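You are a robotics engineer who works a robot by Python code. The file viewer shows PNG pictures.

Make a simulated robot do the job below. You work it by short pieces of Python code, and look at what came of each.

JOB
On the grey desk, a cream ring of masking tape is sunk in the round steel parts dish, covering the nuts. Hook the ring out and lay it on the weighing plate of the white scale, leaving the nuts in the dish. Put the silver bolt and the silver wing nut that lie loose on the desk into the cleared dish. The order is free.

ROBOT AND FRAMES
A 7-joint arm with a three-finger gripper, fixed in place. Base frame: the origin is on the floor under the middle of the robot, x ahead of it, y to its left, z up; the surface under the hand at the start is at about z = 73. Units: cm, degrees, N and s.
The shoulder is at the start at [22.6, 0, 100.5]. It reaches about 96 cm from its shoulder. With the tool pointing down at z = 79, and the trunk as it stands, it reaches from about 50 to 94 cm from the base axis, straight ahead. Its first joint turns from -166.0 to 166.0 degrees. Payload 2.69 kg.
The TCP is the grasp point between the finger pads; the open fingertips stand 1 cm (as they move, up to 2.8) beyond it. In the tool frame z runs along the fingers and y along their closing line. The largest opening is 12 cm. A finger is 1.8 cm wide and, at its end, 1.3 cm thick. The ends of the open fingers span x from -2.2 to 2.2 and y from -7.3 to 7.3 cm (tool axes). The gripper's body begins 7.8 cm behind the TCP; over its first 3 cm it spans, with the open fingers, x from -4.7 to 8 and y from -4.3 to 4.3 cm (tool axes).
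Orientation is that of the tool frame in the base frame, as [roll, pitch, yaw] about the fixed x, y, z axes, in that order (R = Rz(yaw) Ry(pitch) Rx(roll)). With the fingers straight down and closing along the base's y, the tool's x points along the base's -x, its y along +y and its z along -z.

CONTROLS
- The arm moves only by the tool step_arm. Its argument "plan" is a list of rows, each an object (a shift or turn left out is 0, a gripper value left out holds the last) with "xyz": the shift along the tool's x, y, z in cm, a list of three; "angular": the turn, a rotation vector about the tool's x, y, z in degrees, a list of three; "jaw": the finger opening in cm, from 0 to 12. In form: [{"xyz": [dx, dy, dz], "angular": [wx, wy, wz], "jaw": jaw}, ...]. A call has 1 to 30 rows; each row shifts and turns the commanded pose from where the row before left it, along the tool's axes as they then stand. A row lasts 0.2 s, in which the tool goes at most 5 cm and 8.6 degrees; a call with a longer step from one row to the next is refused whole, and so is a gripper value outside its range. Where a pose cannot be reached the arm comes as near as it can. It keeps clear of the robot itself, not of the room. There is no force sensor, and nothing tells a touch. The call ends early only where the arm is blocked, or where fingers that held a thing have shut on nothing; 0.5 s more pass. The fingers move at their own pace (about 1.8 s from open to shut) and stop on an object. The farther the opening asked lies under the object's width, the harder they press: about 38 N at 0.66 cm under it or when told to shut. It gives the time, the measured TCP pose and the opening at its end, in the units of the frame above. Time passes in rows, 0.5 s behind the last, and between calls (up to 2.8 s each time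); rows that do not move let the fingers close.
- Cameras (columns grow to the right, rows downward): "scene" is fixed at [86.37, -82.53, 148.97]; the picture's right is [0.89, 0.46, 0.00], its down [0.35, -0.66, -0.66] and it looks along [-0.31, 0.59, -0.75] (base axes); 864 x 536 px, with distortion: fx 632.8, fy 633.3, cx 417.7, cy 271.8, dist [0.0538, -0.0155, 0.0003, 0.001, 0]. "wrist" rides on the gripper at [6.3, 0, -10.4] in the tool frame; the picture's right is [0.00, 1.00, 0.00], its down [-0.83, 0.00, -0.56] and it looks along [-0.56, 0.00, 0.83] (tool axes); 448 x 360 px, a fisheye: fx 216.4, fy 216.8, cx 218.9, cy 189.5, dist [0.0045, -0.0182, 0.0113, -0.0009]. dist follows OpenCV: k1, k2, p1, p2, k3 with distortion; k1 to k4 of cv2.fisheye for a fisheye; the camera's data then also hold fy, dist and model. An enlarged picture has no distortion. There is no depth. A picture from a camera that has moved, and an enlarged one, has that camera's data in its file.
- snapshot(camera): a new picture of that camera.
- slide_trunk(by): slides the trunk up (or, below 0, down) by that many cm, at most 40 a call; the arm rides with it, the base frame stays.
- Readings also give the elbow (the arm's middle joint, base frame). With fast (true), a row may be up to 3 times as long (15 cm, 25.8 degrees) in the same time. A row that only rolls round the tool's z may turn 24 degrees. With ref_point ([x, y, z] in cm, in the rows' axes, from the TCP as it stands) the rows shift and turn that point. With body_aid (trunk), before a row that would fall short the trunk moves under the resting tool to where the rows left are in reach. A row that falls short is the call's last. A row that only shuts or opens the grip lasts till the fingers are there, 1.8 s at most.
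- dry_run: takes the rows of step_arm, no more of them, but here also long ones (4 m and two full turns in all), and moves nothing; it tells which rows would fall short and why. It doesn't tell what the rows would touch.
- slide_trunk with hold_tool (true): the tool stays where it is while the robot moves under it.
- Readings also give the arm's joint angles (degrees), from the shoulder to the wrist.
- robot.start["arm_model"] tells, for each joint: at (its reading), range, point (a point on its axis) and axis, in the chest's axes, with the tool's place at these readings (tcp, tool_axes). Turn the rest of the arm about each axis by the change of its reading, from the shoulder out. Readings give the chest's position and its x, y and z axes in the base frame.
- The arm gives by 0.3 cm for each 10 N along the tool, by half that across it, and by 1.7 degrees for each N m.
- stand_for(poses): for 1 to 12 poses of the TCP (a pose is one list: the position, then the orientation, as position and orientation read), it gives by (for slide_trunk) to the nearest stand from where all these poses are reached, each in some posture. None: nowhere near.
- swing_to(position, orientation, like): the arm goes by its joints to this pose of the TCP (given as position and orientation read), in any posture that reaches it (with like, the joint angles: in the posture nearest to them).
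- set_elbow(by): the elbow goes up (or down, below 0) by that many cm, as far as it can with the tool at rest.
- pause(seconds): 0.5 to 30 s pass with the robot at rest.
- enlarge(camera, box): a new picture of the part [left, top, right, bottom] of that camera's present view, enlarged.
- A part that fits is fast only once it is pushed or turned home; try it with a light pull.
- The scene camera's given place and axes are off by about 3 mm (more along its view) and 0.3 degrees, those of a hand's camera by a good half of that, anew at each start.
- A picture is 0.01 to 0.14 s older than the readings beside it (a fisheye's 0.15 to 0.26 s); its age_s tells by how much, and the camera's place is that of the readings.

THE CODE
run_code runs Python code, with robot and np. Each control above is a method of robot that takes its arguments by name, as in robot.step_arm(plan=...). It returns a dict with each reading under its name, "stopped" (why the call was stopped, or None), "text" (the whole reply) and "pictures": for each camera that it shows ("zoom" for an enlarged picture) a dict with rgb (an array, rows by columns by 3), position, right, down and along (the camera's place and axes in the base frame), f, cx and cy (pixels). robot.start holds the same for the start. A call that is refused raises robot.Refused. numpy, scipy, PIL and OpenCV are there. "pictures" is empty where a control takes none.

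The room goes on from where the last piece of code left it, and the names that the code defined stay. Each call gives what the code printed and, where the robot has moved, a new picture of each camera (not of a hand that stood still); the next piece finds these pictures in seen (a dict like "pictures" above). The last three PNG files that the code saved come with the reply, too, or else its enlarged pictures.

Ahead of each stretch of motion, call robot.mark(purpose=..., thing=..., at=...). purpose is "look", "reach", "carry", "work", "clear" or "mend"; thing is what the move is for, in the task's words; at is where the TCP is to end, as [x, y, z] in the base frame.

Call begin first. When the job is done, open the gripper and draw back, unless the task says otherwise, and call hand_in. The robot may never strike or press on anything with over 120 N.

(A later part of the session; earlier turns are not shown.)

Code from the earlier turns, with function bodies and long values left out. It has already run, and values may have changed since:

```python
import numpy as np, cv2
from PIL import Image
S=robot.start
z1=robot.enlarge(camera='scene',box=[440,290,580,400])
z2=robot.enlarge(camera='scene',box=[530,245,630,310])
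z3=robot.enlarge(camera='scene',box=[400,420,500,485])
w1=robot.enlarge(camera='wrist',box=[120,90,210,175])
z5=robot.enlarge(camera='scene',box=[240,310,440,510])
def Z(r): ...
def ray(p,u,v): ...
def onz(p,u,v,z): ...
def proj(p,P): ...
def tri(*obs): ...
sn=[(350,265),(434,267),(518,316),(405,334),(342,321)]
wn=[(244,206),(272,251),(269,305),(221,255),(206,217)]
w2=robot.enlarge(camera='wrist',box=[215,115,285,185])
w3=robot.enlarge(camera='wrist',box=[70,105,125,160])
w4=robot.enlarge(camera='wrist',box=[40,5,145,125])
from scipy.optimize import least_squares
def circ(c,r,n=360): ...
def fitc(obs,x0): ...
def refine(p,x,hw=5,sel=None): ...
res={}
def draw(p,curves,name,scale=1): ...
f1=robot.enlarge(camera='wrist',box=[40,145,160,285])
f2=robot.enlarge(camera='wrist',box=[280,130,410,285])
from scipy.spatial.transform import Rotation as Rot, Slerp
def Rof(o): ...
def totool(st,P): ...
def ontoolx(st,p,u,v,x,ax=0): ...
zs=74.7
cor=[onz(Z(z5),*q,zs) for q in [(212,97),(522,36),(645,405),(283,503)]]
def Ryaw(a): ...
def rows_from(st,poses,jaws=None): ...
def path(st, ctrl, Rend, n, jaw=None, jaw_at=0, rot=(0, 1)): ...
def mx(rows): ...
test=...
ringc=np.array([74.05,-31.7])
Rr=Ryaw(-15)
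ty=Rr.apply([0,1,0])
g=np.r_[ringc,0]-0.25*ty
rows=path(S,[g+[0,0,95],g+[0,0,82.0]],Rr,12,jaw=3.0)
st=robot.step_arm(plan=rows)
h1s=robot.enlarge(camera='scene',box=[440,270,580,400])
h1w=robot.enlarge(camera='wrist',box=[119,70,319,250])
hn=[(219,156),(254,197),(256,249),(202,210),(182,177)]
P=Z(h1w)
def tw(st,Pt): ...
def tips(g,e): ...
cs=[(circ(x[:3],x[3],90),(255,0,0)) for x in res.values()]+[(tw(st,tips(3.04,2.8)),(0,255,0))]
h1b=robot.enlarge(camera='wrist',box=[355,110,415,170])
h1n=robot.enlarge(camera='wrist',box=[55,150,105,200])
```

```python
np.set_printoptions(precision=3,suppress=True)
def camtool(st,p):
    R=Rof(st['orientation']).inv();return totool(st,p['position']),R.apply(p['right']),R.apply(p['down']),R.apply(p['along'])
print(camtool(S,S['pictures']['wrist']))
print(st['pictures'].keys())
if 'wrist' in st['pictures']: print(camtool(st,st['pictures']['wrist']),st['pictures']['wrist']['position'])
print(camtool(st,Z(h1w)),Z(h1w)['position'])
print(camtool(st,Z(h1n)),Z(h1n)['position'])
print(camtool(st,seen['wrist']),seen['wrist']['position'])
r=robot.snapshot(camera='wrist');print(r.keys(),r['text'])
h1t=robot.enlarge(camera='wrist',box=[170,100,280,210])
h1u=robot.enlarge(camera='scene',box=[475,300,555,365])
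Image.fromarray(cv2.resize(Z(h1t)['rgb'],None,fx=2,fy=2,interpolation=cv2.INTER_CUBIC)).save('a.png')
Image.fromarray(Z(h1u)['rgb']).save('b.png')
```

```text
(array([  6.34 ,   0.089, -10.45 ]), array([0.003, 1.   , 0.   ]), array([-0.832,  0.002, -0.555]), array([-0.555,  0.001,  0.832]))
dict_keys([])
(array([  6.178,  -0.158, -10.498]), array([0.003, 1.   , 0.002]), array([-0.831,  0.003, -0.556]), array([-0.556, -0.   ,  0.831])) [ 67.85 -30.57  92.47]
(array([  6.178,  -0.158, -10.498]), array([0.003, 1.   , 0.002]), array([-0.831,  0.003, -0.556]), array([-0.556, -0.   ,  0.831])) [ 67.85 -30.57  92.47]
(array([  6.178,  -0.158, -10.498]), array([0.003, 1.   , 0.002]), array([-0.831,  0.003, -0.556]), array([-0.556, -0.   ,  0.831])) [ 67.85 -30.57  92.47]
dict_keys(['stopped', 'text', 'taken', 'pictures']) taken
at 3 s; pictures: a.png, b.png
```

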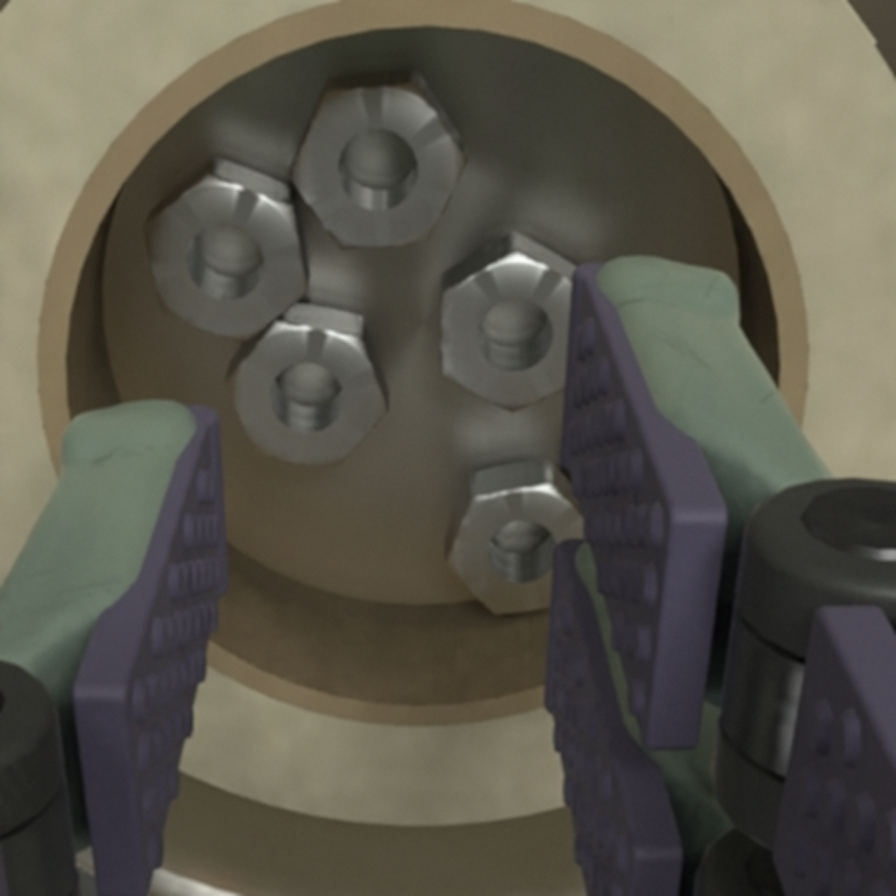

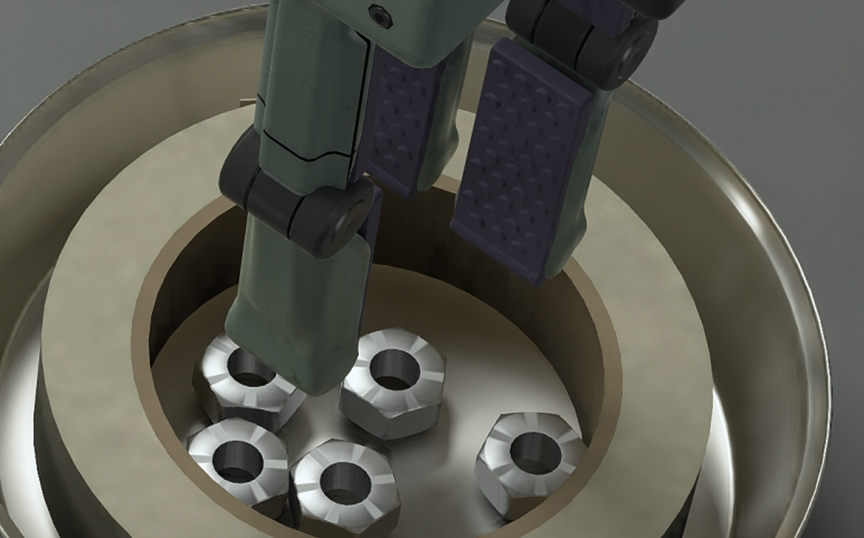

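```python
def corr(p,cs,cw):
    q=dict(p);sc=abs(p['position'][2]-148.97)<.01;c=cs if sc else cw
    M=np.stack([p['right'],p['down'],p['along']],1)
    q['position']=np.array(p['position'])+M@c[:3]
    M2=M@Rot.from_rotvec(c[3:],degrees=True).as_matrix()
    q['right'],q['down'],q['along']=M2.T
    return q
h2=lambda u,v:((u+.5)/2-.5,(v+.5)/2-.5)
OB={}
for i,(a,b,c) in enumerate(zip(sn,wn,[(378,168),(517,331),(522,551),(308,396),(227,261)])): OB['nut%d'%i]=[(Z(z1),*a),(Z(w1),*b),(Z(h1t),*h2(*c))]
OB['wing']=[(Z(z3),439,311),(Z(w3),263,258),(Z(h1n),698-448,222)]
OB['bolttip']=[(Z(z2),572,319),(Z(w2),220,300),(Z(h1b),166,343)]
OB['bolthead']=[(Z(z2),297,246),(Z(w2),208,175),(Z(h1b),193,183)]
OB['T']=[(Z(z5),274,133),(Z(w4),300,236)];OB['on']=[(Z(z5),482,81),(Z(w4),385,320)]
OB['pen']=[(Z(z2),556,497),(Z(w2),107,325),(Z(h1b),12,403)]
OB['f-2.2']=[(Z(h1u),537,286),(Z(h1t),*h2(546,705))]
OB['f-.4']=[(Z(h1u),450,230),(Z(h1t),*h2(557,544))]
OB['f.4']=[(Z(h1u),412,199),(Z(h1t),*h2(560,462))]
def solo(p,x,z,hw,keep=lambda u,v:True):
    for h in (hw,3,2.5):
        pts=[q for q in refine(p,[x[0],x[1],z,x[2]],h) if keep(*q)]
        x=least_squares(lambda y:[np.linalg.norm(onz(p,u,v,z)[:2]-y[:2])-y[2] for u,v in pts],x,loss='soft_l1',f_scale=.02).x
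    return [q for q in pts if abs(np.linalg.norm(onz(p,*q,z)[:2]-x[:2])-x[2])<.05][::3],x
CB={'outer':[],'inner':[]}
for n,r in (('outer',5.54),('inner',3.77)):
    for p,x,hw,k in ((Z(z1),[73.92,-31.76,r],5,lambda u,v:True),(Z(w1),[74.1,-31.66,r],3,lambda u,v:True),(Z(h1w),[74.05,-32.0,r*.957],3,lambda u,v:v<205 or 180<u<255)):
        pts,xx=solo(p,x,76.9,hw,k);print(n,len(pts),xx);CB[n].append((p,pts))
def bundle(OB,CB):
    names=list(OB);X0=np.concatenate([np.zeros(12)]+[tri(*OB[n])[0] for n in names]+[res[n] for n in CB])
    def f(x):
        cs,cw=x[:6],x[6:12];r=list(cs/[.25,.25,.45,.25,.25,.25])+list(cw/[.15,.15,.27,.15,.15,.15])
        for i,n in enumerate(names):
            X=x[12+3*i:15+3*i]
            for p,u,v in OB[n]:
                q=corr(p,cs,cw);o,d=ray(q,u,v);e=np.cross(d,X-o);r+=list(e/(.08 if n[:3] in('bol','pen','T','on') else .04))
        k=12+3*len(names)
        for j,n in enumerate(CB):
            c=x[k+4*j:k+4*j+4]
            for p,pts in CB[n]:
                q=corr(p,cs,cw);r+=[(np.linalg.norm(onz(q,u,v,c[2])[:2]-c[:2])-c[3])/.06 for u,v in pts]
        return np.array(r)
    s=least_squares(f,X0);x=s.x;sd=np.sqrt(np.diag(np.linalg.inv(s.jac.T@s.jac)))
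    print('cost',s.cost,len(s.fun),'scene',x[:6],'wrist',x[6:12])
    out={n:x[12+3*i:15+3*i] for i,n in enumerate(names)}
    for i,n in enumerate(names): print(n,out[n],sd[12+3*i:15+3*i])
    k=12+3*len(names)
    for j,n in enumerate(CB): out[n]=x[k+4*j:k+4*j+4];print(n,out[n])
    return x[:6],x[6:12],out
CS,CW,PT=bundle(OB,CB)
for n in ('f-2.2','f-.4','f.4'): print(n,totool(st,PT[n]))
```

```text
outer 24 [ 73.874 -31.805   5.581]
outer 24 [ 74.097 -31.683   5.547]
outer 14 [ 73.988 -31.984   5.301]
inner 24 [ 73.877 -31.808   3.786]
inner 24 [ 74.1   -31.685   3.751]
inner 15 [ 73.997 -31.991   3.586]
cost 18.922658118493583 248 scene [-0.066  0.211 -1.054 -0.256  0.057  0.25 ] wrist [ 0.103 -0.171 -0.232  0.008 -0.064 -0.072]
nut0 [ 72.032 -31.87   74.11 ] [0.149 0.131 0.23 ]
nut1 [ 74.251 -30.788  74.096] [0.152 0.132 0.229]
nut2 [ 77.067 -31.314  74.142] [0.155 0.133 0.227]
nut3 [ 74.409 -33.372  74.136] [0.151 0.131 0.228]
nut4 [ 72.586 -33.804  74.121] [0.148 0.131 0.229]
wing [ 73.783 -49.614  72.775] [0.145 0.137 0.223]
bolttip [ 81.78  -12.364  72.417] [0.183 0.165 0.259]
bolthead [ 76.487 -13.293  72.773] [0.174 0.163 0.26 ]
T [ 46.492 -47.922  74.063] [0.148 0.158 0.271]
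on [ 54.384 -40.044  73.99 ] [0.147 0.148 0.266]
pen [ 82.819 -16.835  72.534] [0.18  0.158 0.255]
f-2.2 [ 76.52  -31.275  78.638] [0.153 0.134 0.22 ]
f-.4 [ 74.805 -30.801  78.553] [0.152 0.134 0.222]
f.4 [ 73.985 -30.576  78.617] [0.151 0.134 0.223]
outer [ 74.194 -31.944  75.915   5.684]
inner [ 74.195 -31.945  75.918   3.849]
f-2.2 [-2.452  1.43   3.286]
f-.4 [-0.673  1.444  3.381]
f.4 [0.178 1.449 3.321]
at 3 s; pictures: none, as the robot has not moved
```

```python
def rel(st,d): return np.array(st['position'])+np.array(d)
tx=Rr.apply([1,0,0])
goal=rel(st,-0.1*tx+[0,0,-4.15])
robot.mark(purpose='reach',thing='cream ring of masking tape',at=[float(x) for x in goal])
rows=path(st,[goal],Rof(st['orientation']),5)+[{'jaw':5.2}]
st=robot.step_arm(plan=rows);print(st['text']);st2=st
h2s=robot.enlarge(camera='scene',box=[440,290,580,400])
h2w=robot.enlarge(camera='wrist',box=[119,70,319,250])
print(Z(h2w)['position'])
```

```text
clock: 4.5
position: [74.09, -31.98, 77.95]
orientation: [180.0, -0.2, 165.0]
gripper_width: 5.21
joint angles: [70.4, 91.1, -89.9, 77.2, 91.1, -90.6, 21.8]
elbow: [38.01, -32.86, 100.88]
joints allow a turn about the tool's z of: [150.0, -190.0]
trunk travel left (down, up): [-58.2, 3.1]
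chest position: [12.52, -0.04, 100.54]
chest axes: [[1.0, 0.0, 0.0001], [0.0, 1.0, 0.0], [-0.0001, 0.0, 1.0]]
[ 67.95 -30.38  88.36]
at 5 s; pictures: scene, wrist, 027_zoom.png, 028_zoom.png
```

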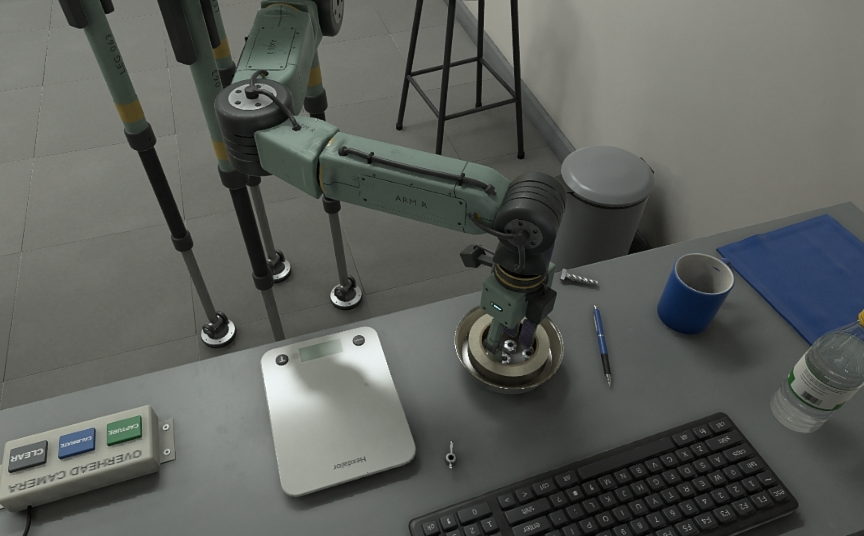

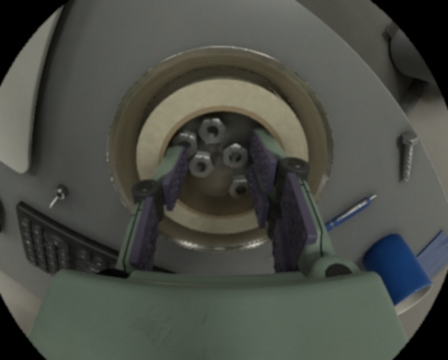

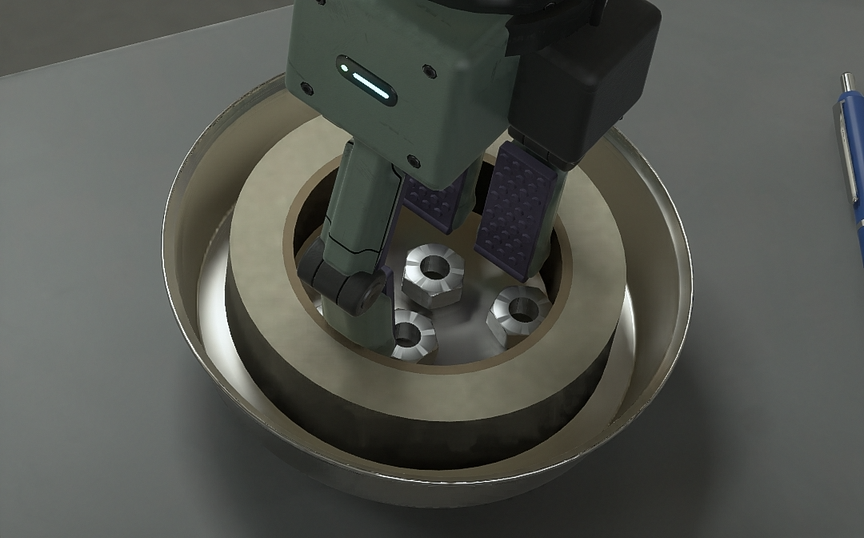

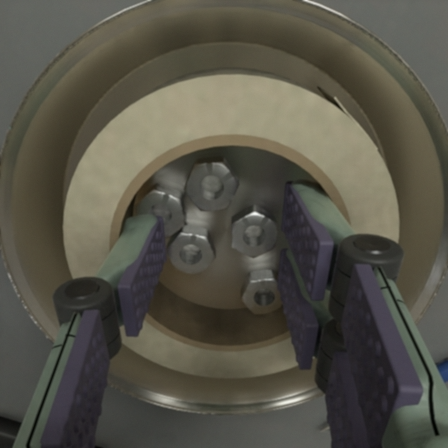

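```python
st=robot.step_arm(plan=[{'jaw':6.3}]);print(st['text']);st3=st
h3s=robot.enlarge(camera='scene',box=[440,290,580,400])
h3w=robot.enlarge(camera='wrist',box=[119,70,319,250])
print(Z(h3w)['position'])
```

```text
clock: 5.3
position: [74.08, -31.85, 77.82]
orientation: [179.8, 0.0, 165.0]
gripper_width: 6.29
joint angles: [70.5, 90.9, -89.8, 77.4, 90.9, -90.3, 21.9]
elbow: [37.86, -32.81, 100.88]
joints allow a turn about the tool's z of: [150.0, -190.0]
trunk travel left (down, up): [-58.2, 3.1]
chest position: [12.53, -0.04, 100.54]
chest axes: [[1.0, 0.0, 0.0], [0.0, 1.0, 0.0], [0.0, 0.0, 1.0]]
[ 67.9  -30.37  88.27]
at 5 s; pictures: scene, wrist, 031_zoom.png, 032_zoom.png
```

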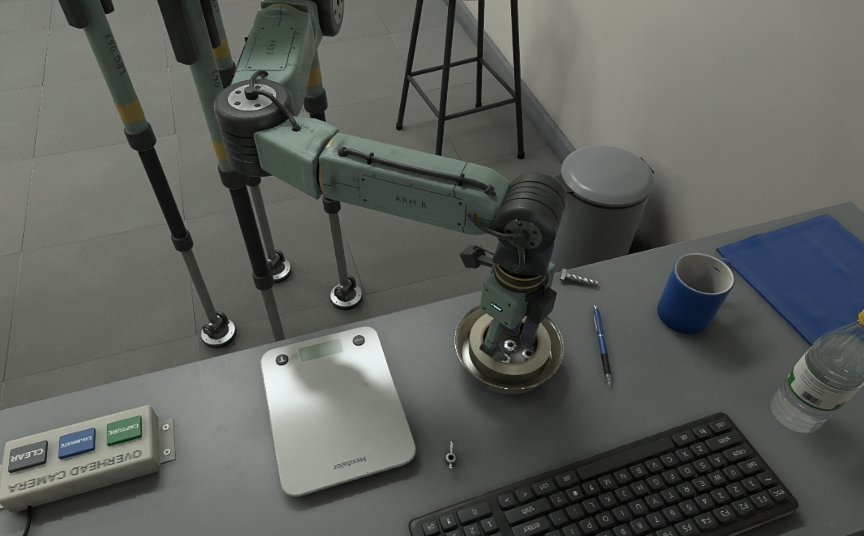

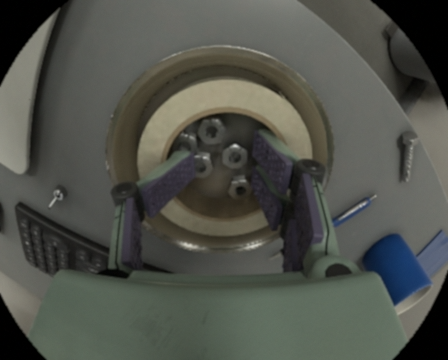

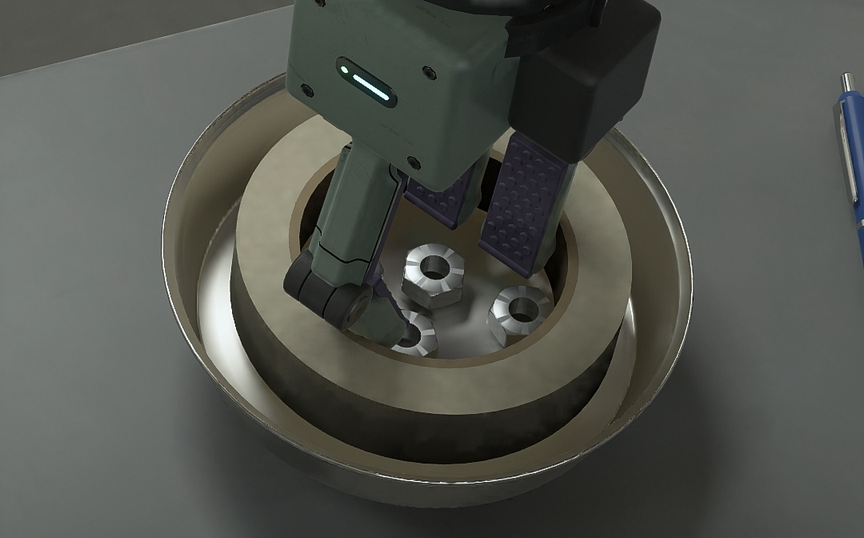

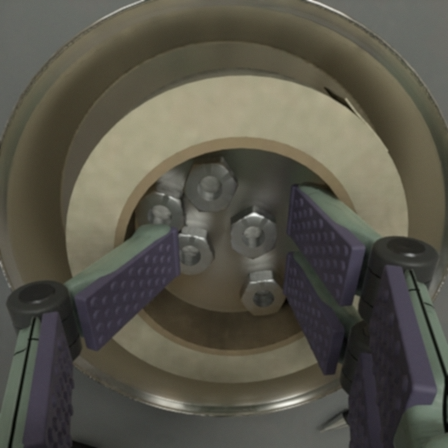

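```python
h3t=robot.enlarge(camera='wrist',box=[165,105,275,215])
h3b=robot.enlarge(camera='wrist',box=[378,125,438,185])
h3n=robot.enlarge(camera='wrist',box=[33,170,83,220])
h3u=robot.enlarge(camera='scene',box=[465,320,555,400])
Image.fromarray(cv2.resize(Z(h3t)['rgb'],None,fx=2,fy=2,interpolation=cv2.INTER_CUBIC)).save('a.png')
Image.fromarray(Z(h3u)['rgb']).save('b.png')
Image.fromarray(np.hstack([Z(h3b)['rgb'],Z(h3n)['rgb']])).save('c.png')
print(Z(h3t)['position'],Z(h3t)['age_s'])
```

```text
[ 67.9  -30.37  88.27] 0.253
at 5 s; pictures: a.png, b.png, c.png
```

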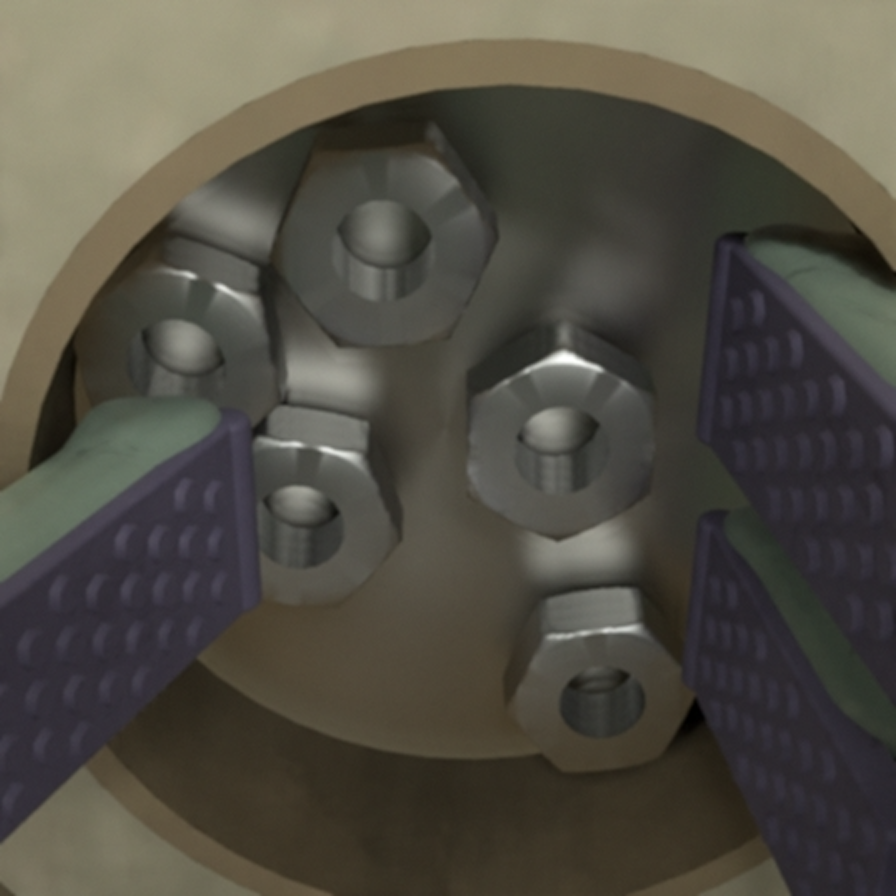

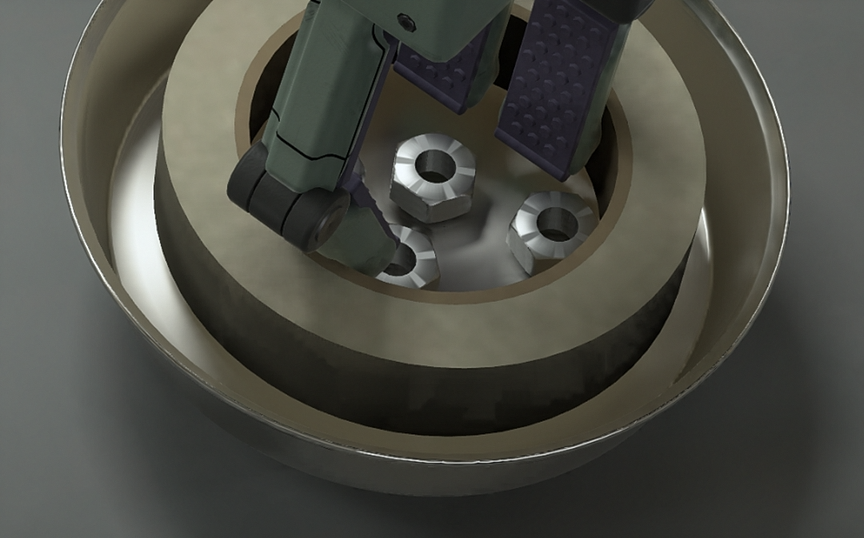

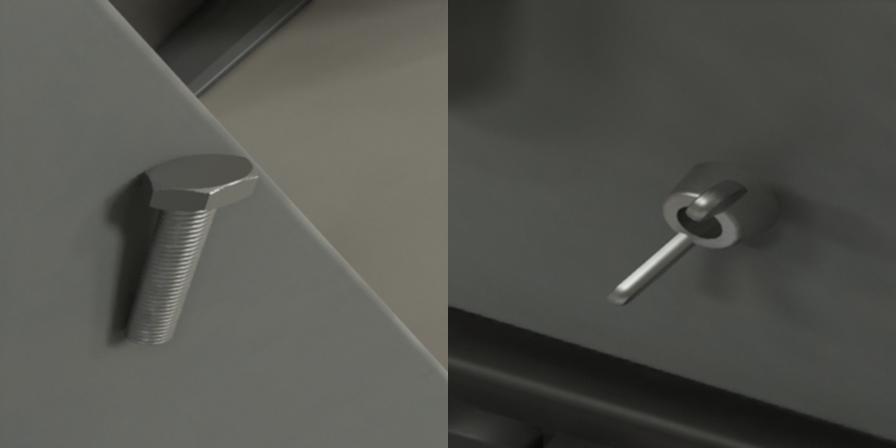

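```python
OB={}
for i,c in ((0,(384,252)),(1,(561,450)),(3,(300,528))): OB['nut%d'%i]=[(Z(z1),*sn[i]),(Z(w1),*wn[i]),(Z(h3t),*h2(*c))]
OB['nut2']=[(Z(h3u),558,223),(Z(h3t),*h2(603,702))]
OB['wing']=[(Z(z3),439,311),(Z(w3),263,258),(Z(h3n),699-448,222)]
OB['bolttip']=[(Z(z2),572,319),(Z(w2),220,300),(Z(h3b),149,336)]
OB['bolthead']=[(Z(z2),297,246),(Z(w2),208,175),(Z(h3b),201,183)]
OB['T']=[(Z(z5),274,133),(Z(w4),300,236)];OB['on']=[(Z(z5),482,81),(Z(w4),385,320)]
OB['f-2.2']=[(Z(h3u),563,181),(Z(h3t),*h2(684,686))]
OB['f-.4']=[(Z(h3u),495,139),(Z(h3t),*h2(699,514))]
OB['f.4']=[(Z(h3u),459,114),(Z(h3t),*h2(699,436))]
OB['f2.2']=[(Z(h3u),393,70),(Z(h3t),*h2(716,238))]
KN=[(Z(h1u),537,286,[-2.18,1.52,2.8]),(Z(h1u),450,230,[-.42,1.52,2.8]),(Z(h1u),412,199,[.42,1.52,2.8])]
pose1={'position':[73.93,-31.95,82.0],'orientation':[180,-.1,165]}
def bundle(OB,KN):
    names=list(OB);X0=np.concatenate([np.zeros(12)]+[tri(*OB[n])[0] for n in names])
    def f(x):
        cs,cw=x[:6],x[6:12];r=list(cs/[.25,.25,.45,.25,.25,.25])+list(cw/[.15,.15,.27,.15,.15,.15])
        for i,n in enumerate(names):
            X=x[12+3*i:15+3*i]
            for p,u,v in OB[n]:
                o,d=ray(corr(p,cs,cw),u,v);r+=list(np.cross(d,X-o)/(.1 if n[:3] in('bol','pen','T','on') else .06))
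        for p,u,v,X in KN:
            o,d=ray(corr(p,cs,cw),u,v);r+=list(np.cross(d,X-o)/.14)
        return np.array(r)
    s=least_squares(f,X0);x=s.x;sd=np.sqrt(np.diag(np.linalg.inv(s.jac.T@s.jac)))
    print('cost',s.cost,len(s.fun),'scene',x[:6],'wrist',x[6:12])
    out={n:x[12+3*i:15+3*i] for i,n in enumerate(names)}
    for i,n in enumerate(names): print(n,out[n],sd[12+3*i:15+3*i])
    return x[:6],x[6:12],out
KNw=[(p,u,v,tw(pose1,X)) for p,u,v,X in KN]
CS,CW,PT=bundle(OB,KNw)
pose3={'position':[74.04,-31.95,77.85],'orientation':[180,0,165]}
for n in OB: print(n,totool(pose3,PT[n]))
C=lambda r: corr(Z(r) if 'pictures' in r else r,CS,CW)
o3=fitc([(C(h3s),[(236,235),(632,260),(445,413),(300,360),(570,378)]),(C(h3w),[(67,235),(240,75),(408,225),(235,382),(120,122),(360,122)])],[74,-31,76.5,5.6])
i3=fitc([(C(h3s),[(300,235),(567,255),(445,358)]),(C(h3w),[(128,225),(240,149),(235,351),(170,171),(310,170)])],[74,-31,76.5,3.8])
r3=fitc([(C(h3s),[(162,240),(693,280),(440,483),(280,435),(600,437)]),(C(h3w),[(230,414),(0,180),(120,385),(100,30),(370,32)]),(C(w1),[(79,230),(210,96),(399,270),(265,406)])],[74,-31,76.5,7.5])
print(o3,i3,r3)
for q in (o3,i3,r3): print(totool(pose3,q[0][:3]))
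```

```text
cost 6.360319827790108 117 scene [ 0.057  0.038 -0.248 -0.107  0.064  0.107] wrist [ 0.143 -0.001 -0.334 -0.122 -0.237 -0.149]
nut0 [ 72.018 -31.835  74.99 ] [0.084 0.109 0.171]
nut1 [ 74.199 -30.776  74.988] [0.085 0.11  0.168]
nut3 [ 74.363 -33.313  75.022] [0.085 0.109 0.166]
nut2 [ 77.024 -30.98   75.037] [0.09  0.115 0.169]
wing [ 73.786 -49.337  73.73 ] [0.091 0.119 0.168]
bolttip [ 81.563 -12.582  73.296] [0.117 0.16  0.196]
bolthead [ 76.35  -13.519  73.673] [0.11  0.159 0.201]
T [ 46.847 -47.667  74.845] [0.142 0.152 0.248]
on [ 54.625 -39.891  74.788] [0.12  0.137 0.234]
f-2.2 [ 76.79  -30.172  75.383] [0.09  0.117 0.17 ]
f-.4 [ 75.099 -29.7    75.187] [0.088 0.118 0.175]
f.4 [ 74.223 -29.584  75.387] [0.087 0.118 0.178]
f2.2 [ 72.534 -29.144  75.353] [0.087 0.121 0.187]
nut0 [ 1.983 -0.412  2.86 ]
nut1 [0.15  1.176 2.862]
nut3 [-0.665 -1.233  2.828]
nut2 [-2.631  1.71   2.813]
wing [ -4.255 -16.86    4.12 ]
bolttip [-2.254 20.655  4.554]
bolthead [ 2.539 18.401  4.177]
T [ 22.198 -22.22    3.005]
on [ 16.698 -12.695   3.062]
f-2.2 [-2.196  2.429  2.467]
f-.4 [-0.441  2.447  2.663]
f.4 [0.436 2.333 2.463]
f2.2 [2.181 2.321 2.497]
(array([ 74.197, -31.456,  76.898,   5.553]), np.float64(0.027517851506598277)) (array([ 74.222, -31.447,  76.927,   3.773]), np.float64(0.00962834500593536)) (array([ 74.18 , -31.761,  76.867,   7.429]), np.float64(0.09909426853251185))
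[-0.024  0.518  0.952]
[-0.046  0.533  0.923]
[-0.087  0.219  0.983]
at 5 s; pictures: none, as the robot has not moved
```

```python
cur={'position':[74.04,-31.95,77.85],'orientation':[180,0,165]}
def mk(p,R): return {'position':[float(x) for x in p],'orientation':list(R.as_euler('xyz',degrees=True))}
p0=np.array(cur['position']);pa=p0+0.35*ty;pb=p0-3.55*ty+[0,0,2.7]
robot.mark(purpose='mend',thing='cream ring of masking tape',at=[float(pb[0]),float(pb[1]),77.95])
rows=[{'xyz':[0,.2,0],'jaw':3.7},{'xyz':[0,.15,0]}]+path(mk(pa,Rr),[pa+[0,0,3.2],pa-0.8*ty+[0,0,3.3],pb+[0,0,.8],pb],Rr,7)+[{}]
print(mx(rows))
st=robot.step_arm(plan=rows);print(st['text']);cur=mk(pb,Rr)
h4s=robot.enlarge(camera='scene',box=[440,290,580,400])
h4w=robot.enlarge(camera='wrist',box=[150,70,350,250])
Image.fromarray(cv2.resize(Z(h4w)['rgb'],None,fx=2,fy=2,interpolation=cv2.INTER_CUBIC)).save('a.png')
Image.fromarray(Z(h4s)['rgb']).save('b.png');print(cur)
```

```text
(np.float64(1.321629537866316), np.float64(1.2722218725854064e-14))
clock: 7.5
position: [73.31, -35.38, 80.59]
orientation: [-179.9, -0.1, 165.1]
gripper_width: 3.71
joint angles: [71.6, 93.1, -88.6, 73.2, 92.5, -92.3, 16.7]
elbow: [37.11, -32.98, 102.76]
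joints allow a turn about the tool's z of: [150.0, -180.0]
trunk travel left (down, up): [-58.2, 3.1]
chest position: [12.53, -0.04, 100.56]
chest axes: [[1.0, 0.0, 0.0], [0.0, 1.0, 0.0], [0.0, 0.0, 1.0]]
{'position': [73.12119238988606, -35.37903668332619, 80.55], 'orientation': [np.float64(180.0), np.float64(0.0), np.float64(165.00000000000003)]}
at 8 s; pictures: scene, wrist, a.png, b.png
```

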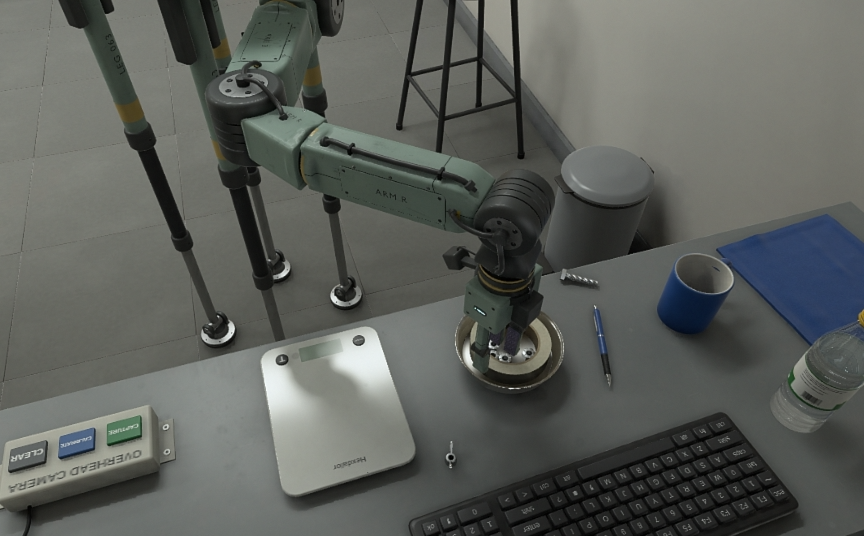

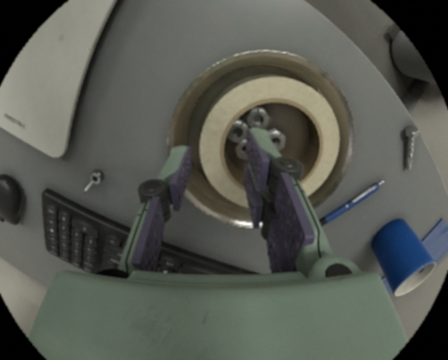

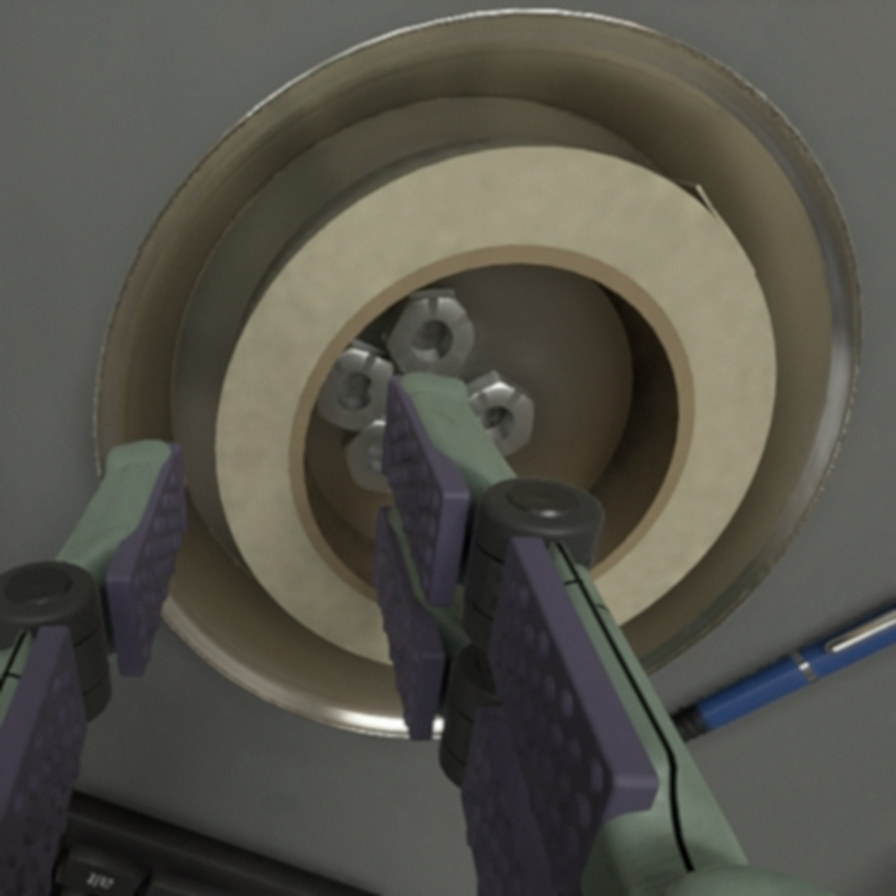

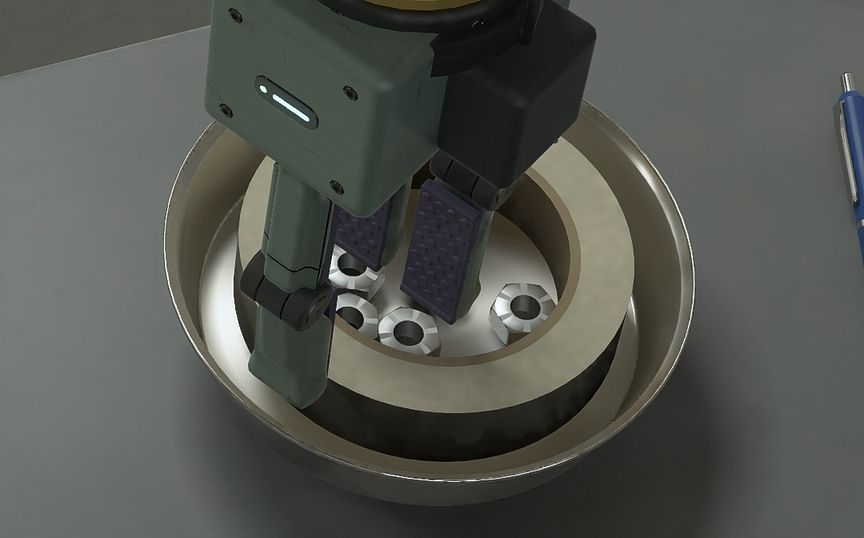

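```python
def fz(p,pts,z,x0): return least_squares(lambda y:[np.linalg.norm(onz(p,u,v,z)[:2]-y[:2])-y[2] for u,v in pts],x0).x
P=C(h4w)
for n,pts,z in (('outer',[(216,440),(530,146),(776,370),(380,660),(310,240)],76.9),('inner',[(304,460),(520,264),(680,415),(350,578)],76.9),('rim',[(94,420),(520,9),(862,320),(400,736)],76.95),('floor',[(172,400),(480,97),(260,185),(200,510),(620,140)],74.3)):
    x=fz(P,[h2(*q) for q in pts],z,[74,-31,5]);t=totool(cur,[x[0],x[1],z]);print(n,x,t,'-y edge',t[1]-x[2])
for q in ((182,445),(187,520),(108,455),(388,380),(373,590)): print(ontoolx(cur,P,*h2(*q),2.7,2))
```

```text
outer [ 73.978 -31.539   5.408] [0.166 3.931 3.65 ] -y edge -1.4764642569464153
inner [ 74.098 -31.552   3.725] [0.048 3.95  3.65 ] -y edge 0.22486384973972307
rim [ 74.043 -32.035   7.345] [-0.025  3.469  3.6  ] -y edge -3.876667564725926
floor [ 73.872 -32.096   6.086] [0.124 3.366 6.25 ] -y edge -2.7202518362675807
[ 0.816 -2.012  2.7  ]
[-0.746 -2.021  2.7  ]
[ 0.606 -3.407  2.7  ]
[2.061 1.698 2.7  ]
[-2.347  1.739  2.7  ]
at 8 s; pictures: none, as the robot has not moved
```

```python
pc=pb+0.22*ty+[0,0,-2.6];pd=pc-0.35*ty
robot.mark(purpose='reach',thing='cream ring of masking tape',at=[float(x) for x in pd])
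rows=path(cur,[pb+0.22*ty+[0,0,-.3],pc],Rr,4)+[{'xyz':[0,-.2,0],'jaw':1.5},{'xyz':[0,-.15,0]},{}]
st=robot.step_arm(plan=rows);print(st['text']);cur=mk(pd,Rr)
h5s=robot.enlarge(camera='scene',box=[440,290,580,400])
h5w=robot.enlarge(camera='wrist',box=[150,70,350,250]);print(cur)
```

```text
clock: 9.0
position: [73.0, -35.4, 78.18]
orientation: [-179.8, 0.0, 165.1]
gripper_width: 2.41
joint angles: [72.1, 90.9, -89.5, 74.2, 90.5, -90.8, 17.1]
elbow: [37.23, -32.95, 101.27]
joints allow a turn about the tool's z of: [150.0, -180.0]
trunk travel left (down, up): [-58.2, 3.1]
chest position: [12.53, -0.03, 100.56]
chest axes: [[1.0, 0.0, 0.0], [0.0, 1.0, -0.0001], [0.0, 0.0001, 1.0]]
{'position': [73.08754591402274, -35.50460704074377, 77.95], 'orientation': [np.float64(180.0), np.float64(0.0), np.float64(165.00000000000003)]}
at 9 s; pictures: scene, wrist, 043_zoom.png, 044_zoom.png
```

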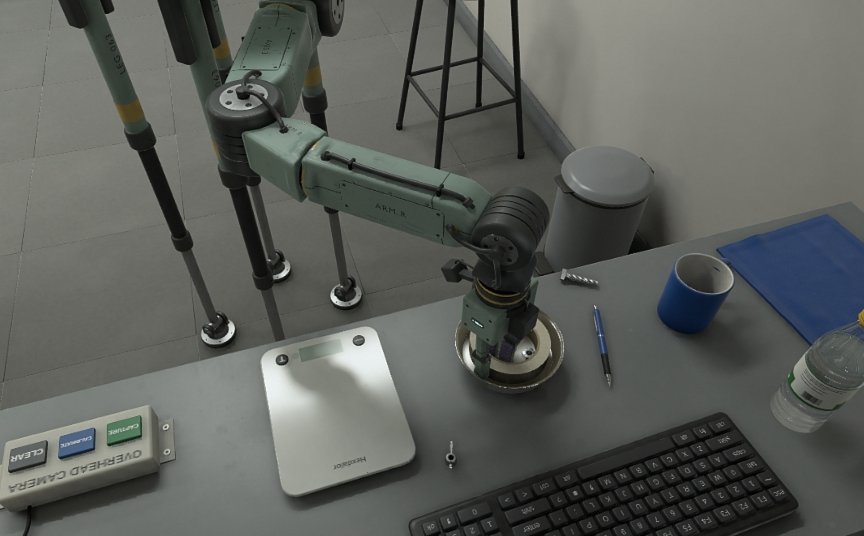

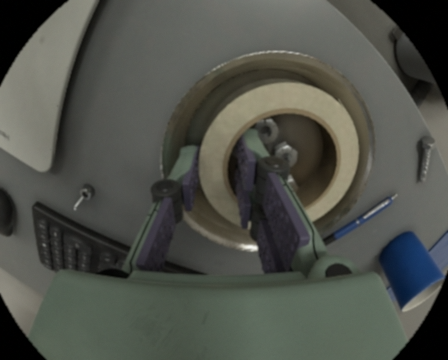

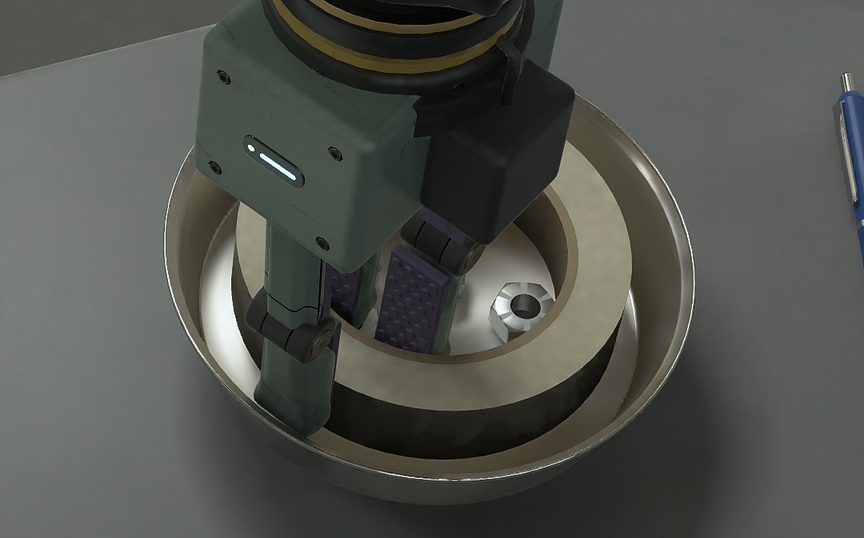

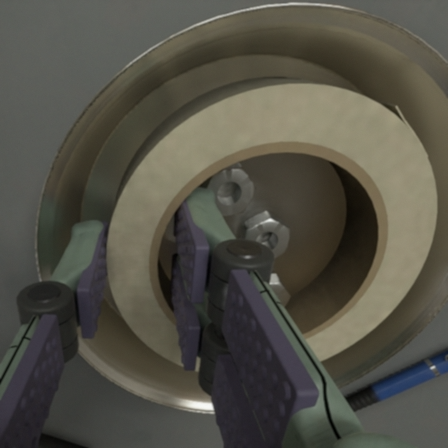

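```python
cor=np.array([onz(C(z5),*q,74.72) for q in [(212,97),(522,36),(645,405),(283,503)]]);sc=cor.mean(0);ax=(cor[2]+cor[3]-cor[0]-cor[1]);ax/=np.linalg.norm(ax)
tgt=sc+1.6*ax;Rs=Ryaw(-38);pe=tgt-4.15*Rs.apply([0,1,0]);pe[2]=79.6;print(sc,tgt,pe)
robot.mark(purpose='carry',thing='cream ring of masking tape',at=[float(pe[0]),float(pe[1]),78.3])
rows=path(cur,[pd+[0,0,5],pd+[0,0,7],pd+[0,0,8],pe+[0,0,6],pe+[0,0,5],pe],Rs,16,rot=(.3,.9))+[{}]
print(mx(rows));print(np.cumsum([r.get('xyz',[0,0,0]) for r in rows],0)[:7])
st=robot.step_arm(plan=rows);print(st['text']);cur=mk(pe,Rs)
h6s=robot.enlarge(camera='scene',box=[250,320,430,500])
h6w=robot.enlarge(camera='wrist',box=[140,20,370,250])
h6d=robot.enlarge(camera='scene',box=[440,290,580,400])
Image.fromarray(cv2.resize(Z(h6w)['rgb'],None,fx=2,fy=2,interpolation=cv2.INTER_CUBIC)).save('a.png')
Image.fromarray(Z(h6s)['rgb']).save('b.png');Image.fromarray(Z(h6d)['rgb']).save('c.png')
```

```text
[ 56.693 -49.715  74.72 ] [ 57.821 -50.849  74.72 ] [ 55.266 -54.12   79.6  ]
(np.float64(3.115715297006097), np.float64(3.5791919849537153))
[[ 0.    -0.    -0.375]
 [ 0.001 -0.002 -1.436]
 [ 0.035 -0.064 -3.081]
 [ 0.397 -0.723 -5.043]
 [ 1.446 -2.636 -6.259]
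 [ 2.775 -5.061 -6.803]
 [ 4.176 -7.722 -7.048]]
clock: 12.6
position: [55.37, -54.09, 79.51]
orientation: [-179.8, -0.1, 141.9]
gripper_width: 2.41
joint angles: [93.3, 92.2, -89.3, 69.2, 91.6, -91.5, 13.9]
elbow: [24.0, -36.17, 102.08]
joints allow a turn about the tool's z of: [160.0, -180.0]
trunk travel left (down, up): [-58.2, 3.1]
chest position: [12.54, -0.05, 100.6]
chest axes: [[1.0, 0.0, -0.0002], [0.0, 1.0, 0.0001], [0.0002, -0.0001, 1.0]]
at 13 s; pictures: scene, wrist, a.png, b.png, c.png
```

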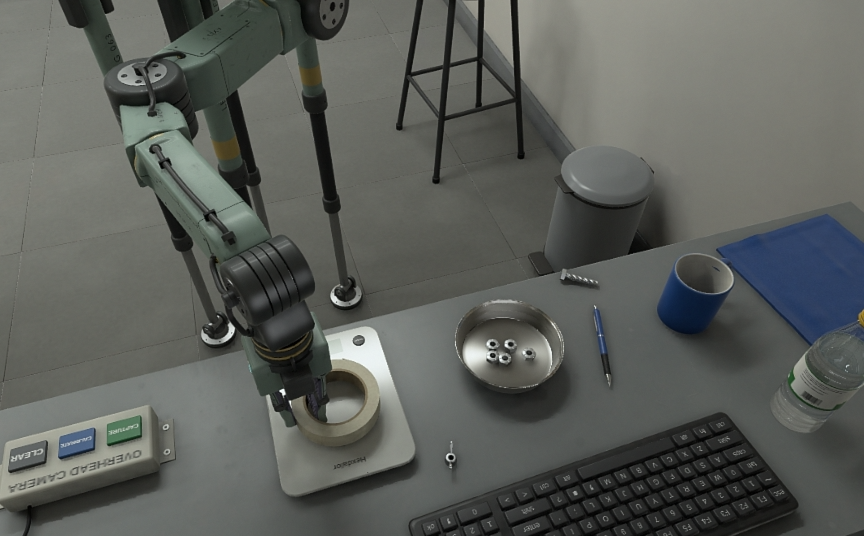

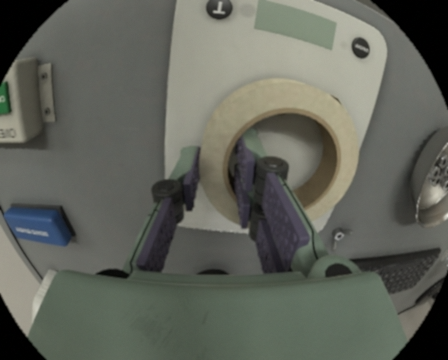

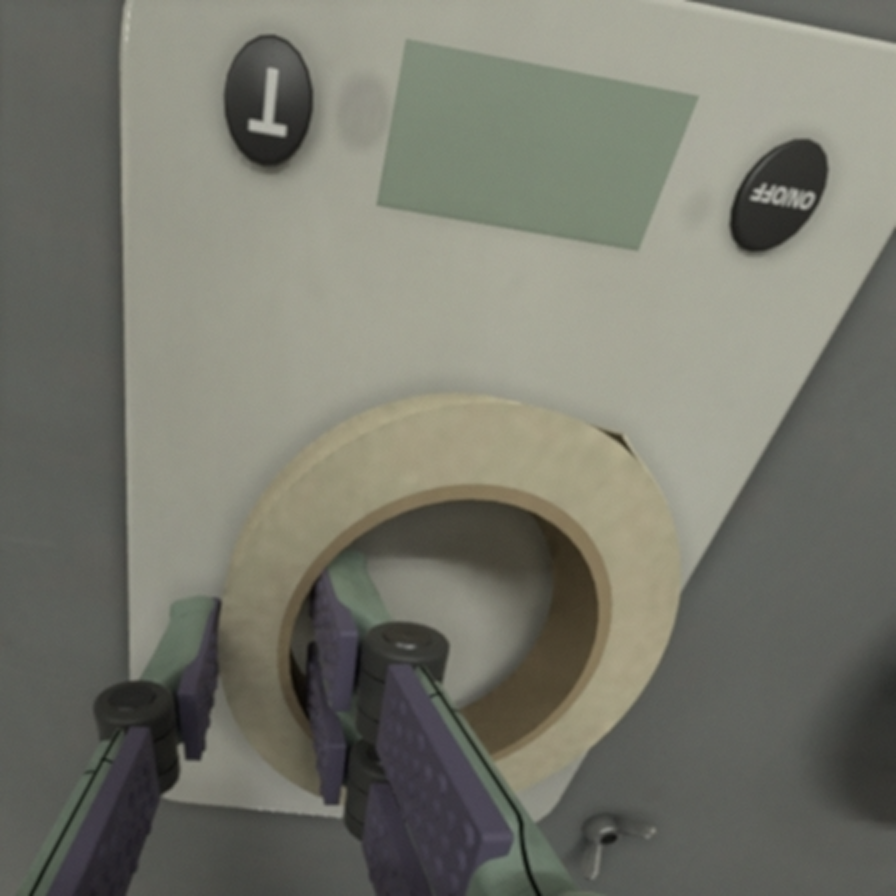

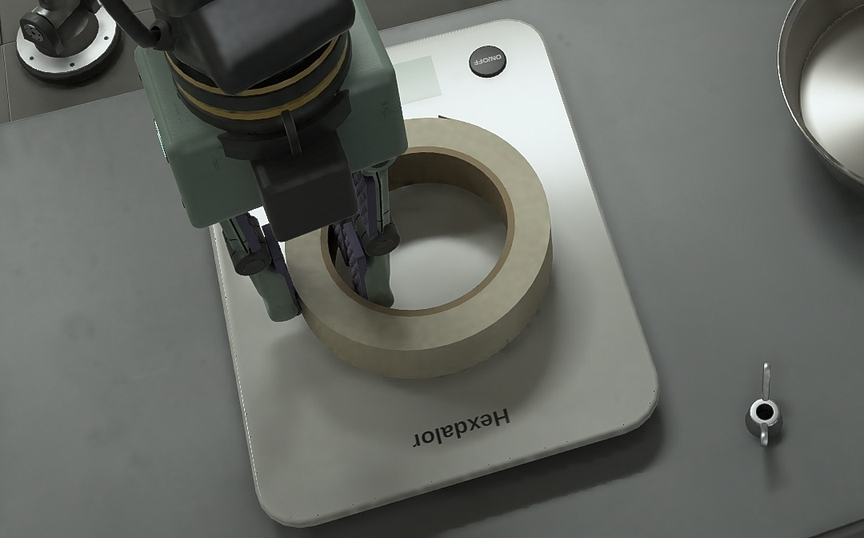

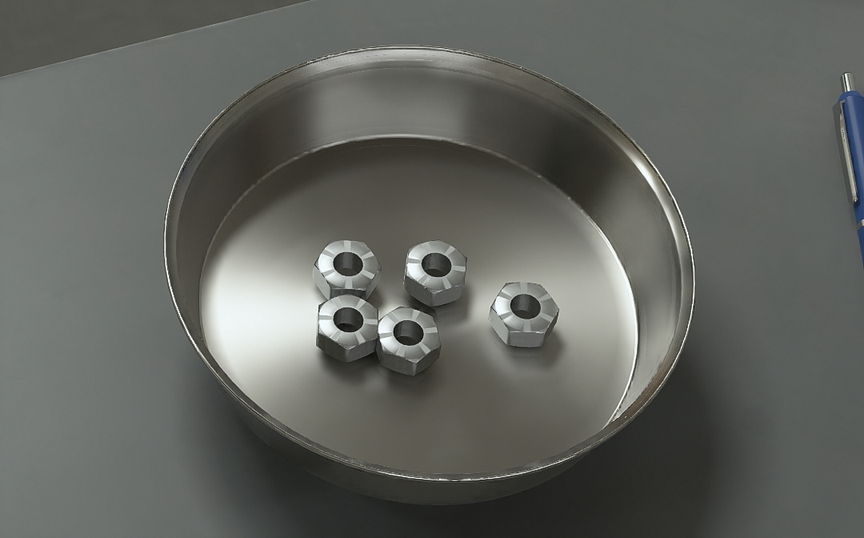

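```python
P=C(h6w)
for a,b in (((327,141),(377,205)),((440,115),(638,250)),((431,78),(699,96)),((319,104),(406,39)),((274,133),(269,100)),((482,81),(781,195))):
    print(tri((C(z5),*a),(P,*h2(*b))))
i6=fitc([(C(h6s),[(430,152),(510,225),(415,310),(345,284),(485,283),(485,173)]),(P,[h2(*q) for q in [(470,499),(598,605),(291,655),(380,527),(560,706),(550,521)]])],[57.8,-50.8,78.5,3.77]);print(i6)
c=i6[0]
for p,pts in ((C(h6s),[(430,183),(395,189),(475,195),(500,220)]),(P,[h2(*q) for q in [(553,570),(530,655),(490,697)]])):
    print([least_squares(lambda z:[np.linalg.norm(onz(p,u,v,z[0])[:2]-c[:2])-c[3]],[76]).x for u,v in pts])
print([least_squares(lambda z:[np.linalg.norm(onz(C(h6s),u,v,z[0])[:2]-c[:2])-5.55],[76]).x for u,v in [(410,378),(470,367),(350,362)]])
```

```text
(array([ 49.68 , -46.939,  75.087]), [0.01, 0.01])
(array([ 53.8  , -42.722,  74.718]), [0.02, 0.02])
(array([ 52.156, -41.016,  74.738]), [0.07, 0.07])
(array([ 48.097, -45.361,  75.27 ]), [0.04, 0.04])
(array([ 47.135, -47.86 ,  75.304]), [0.03, 0.03])
(array([ 54.699, -40.034,  74.817]), [0.11, 0.11])
(array([ 58.058, -50.697,  78.152,   3.79 ]), np.float64(0.057981551677399684))
[array([75.763]), array([75.83]), array([75.647]), array([75.333])]
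[array([75.425]), array([75.627]), array([75.789])]
[array([75.769]), array([75.746]), array([75.817])]
at 13 s; pictures: none, as the robot has not moved
```

```python
print(Z(h5w)['position'],Z(h6w)['position'])
pf=pe+[0,0,-1.35]
robot.mark(purpose='carry',thing='cream ring of masking tape',at=[float(x) for x in pf])
rows=path(cur,[pf],Rs,4)+[{},{'jaw':3.6},{}]
st=robot.step_arm(plan=rows);print(st['text']);cur=mk(pf,Rs)
h7s=robot.enlarge(camera='scene',box=[250,320,430,500])
wa=tri((C(z3),446,180),(C(w3),286,249),(C(h3n),697-448,207));wb=tri((C(z3),437,385),(C(w3),223,279),(C(h3n),621-448,293));print(wa,wb)
d=wa[0]-wb[0];yw=np.degrees(np.arctan2(-d[1],-d[0]));print('yaw',yw)
Rw=Ryaw(yw);wn_c=PT['wing'].copy()
h7n=robot.enlarge(camera='scene',box=[390,410,520,510])
draw(C(h7n),[(tw(mk([wn_c[0],wn_c[1],75.7],Rw),tips(3.6,2.8)),(255,0,0)),(tw(mk([wn_c[0],wn_c[1],77.7],Rw),tips(3.6,2.8)),(0,255,0))],'a.png')
Image.fromarray(Z(h7s)['rgb']).save('b.png')
```

```text
[ 66.9  -33.72  88.54] [ 50.33 -50.33  89.92]
clock: 14.2
position: [55.29, -54.04, 78.25]
orientation: [-179.9, -0.1, 141.9]
gripper_width: 3.64
joint angles: [93.6, 91.1, -89.6, 69.6, 90.8, -90.8, 14.0]
elbow: [23.82, -35.98, 101.2]
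joints allow a turn about the tool's z of: [160.0, -180.0]
trunk travel left (down, up): [-58.2, 3.1]
chest position: [12.53, -0.04, 100.6]
chest axes: [[1.0, 0.0, -0.0001], [0.0, 1.0, 0.0001], [0.0001, -0.0001, 1.0]]
(array([ 73.116, -47.763,  74.677]), [0.04, 0.11, 0.1]) (array([ 74.405, -50.78 ,  74.599]), [0.01, 0.02, 0.03])
yaw -66.863626754134
at 14 s; pictures: scene, wrist, a.png, b.png
```

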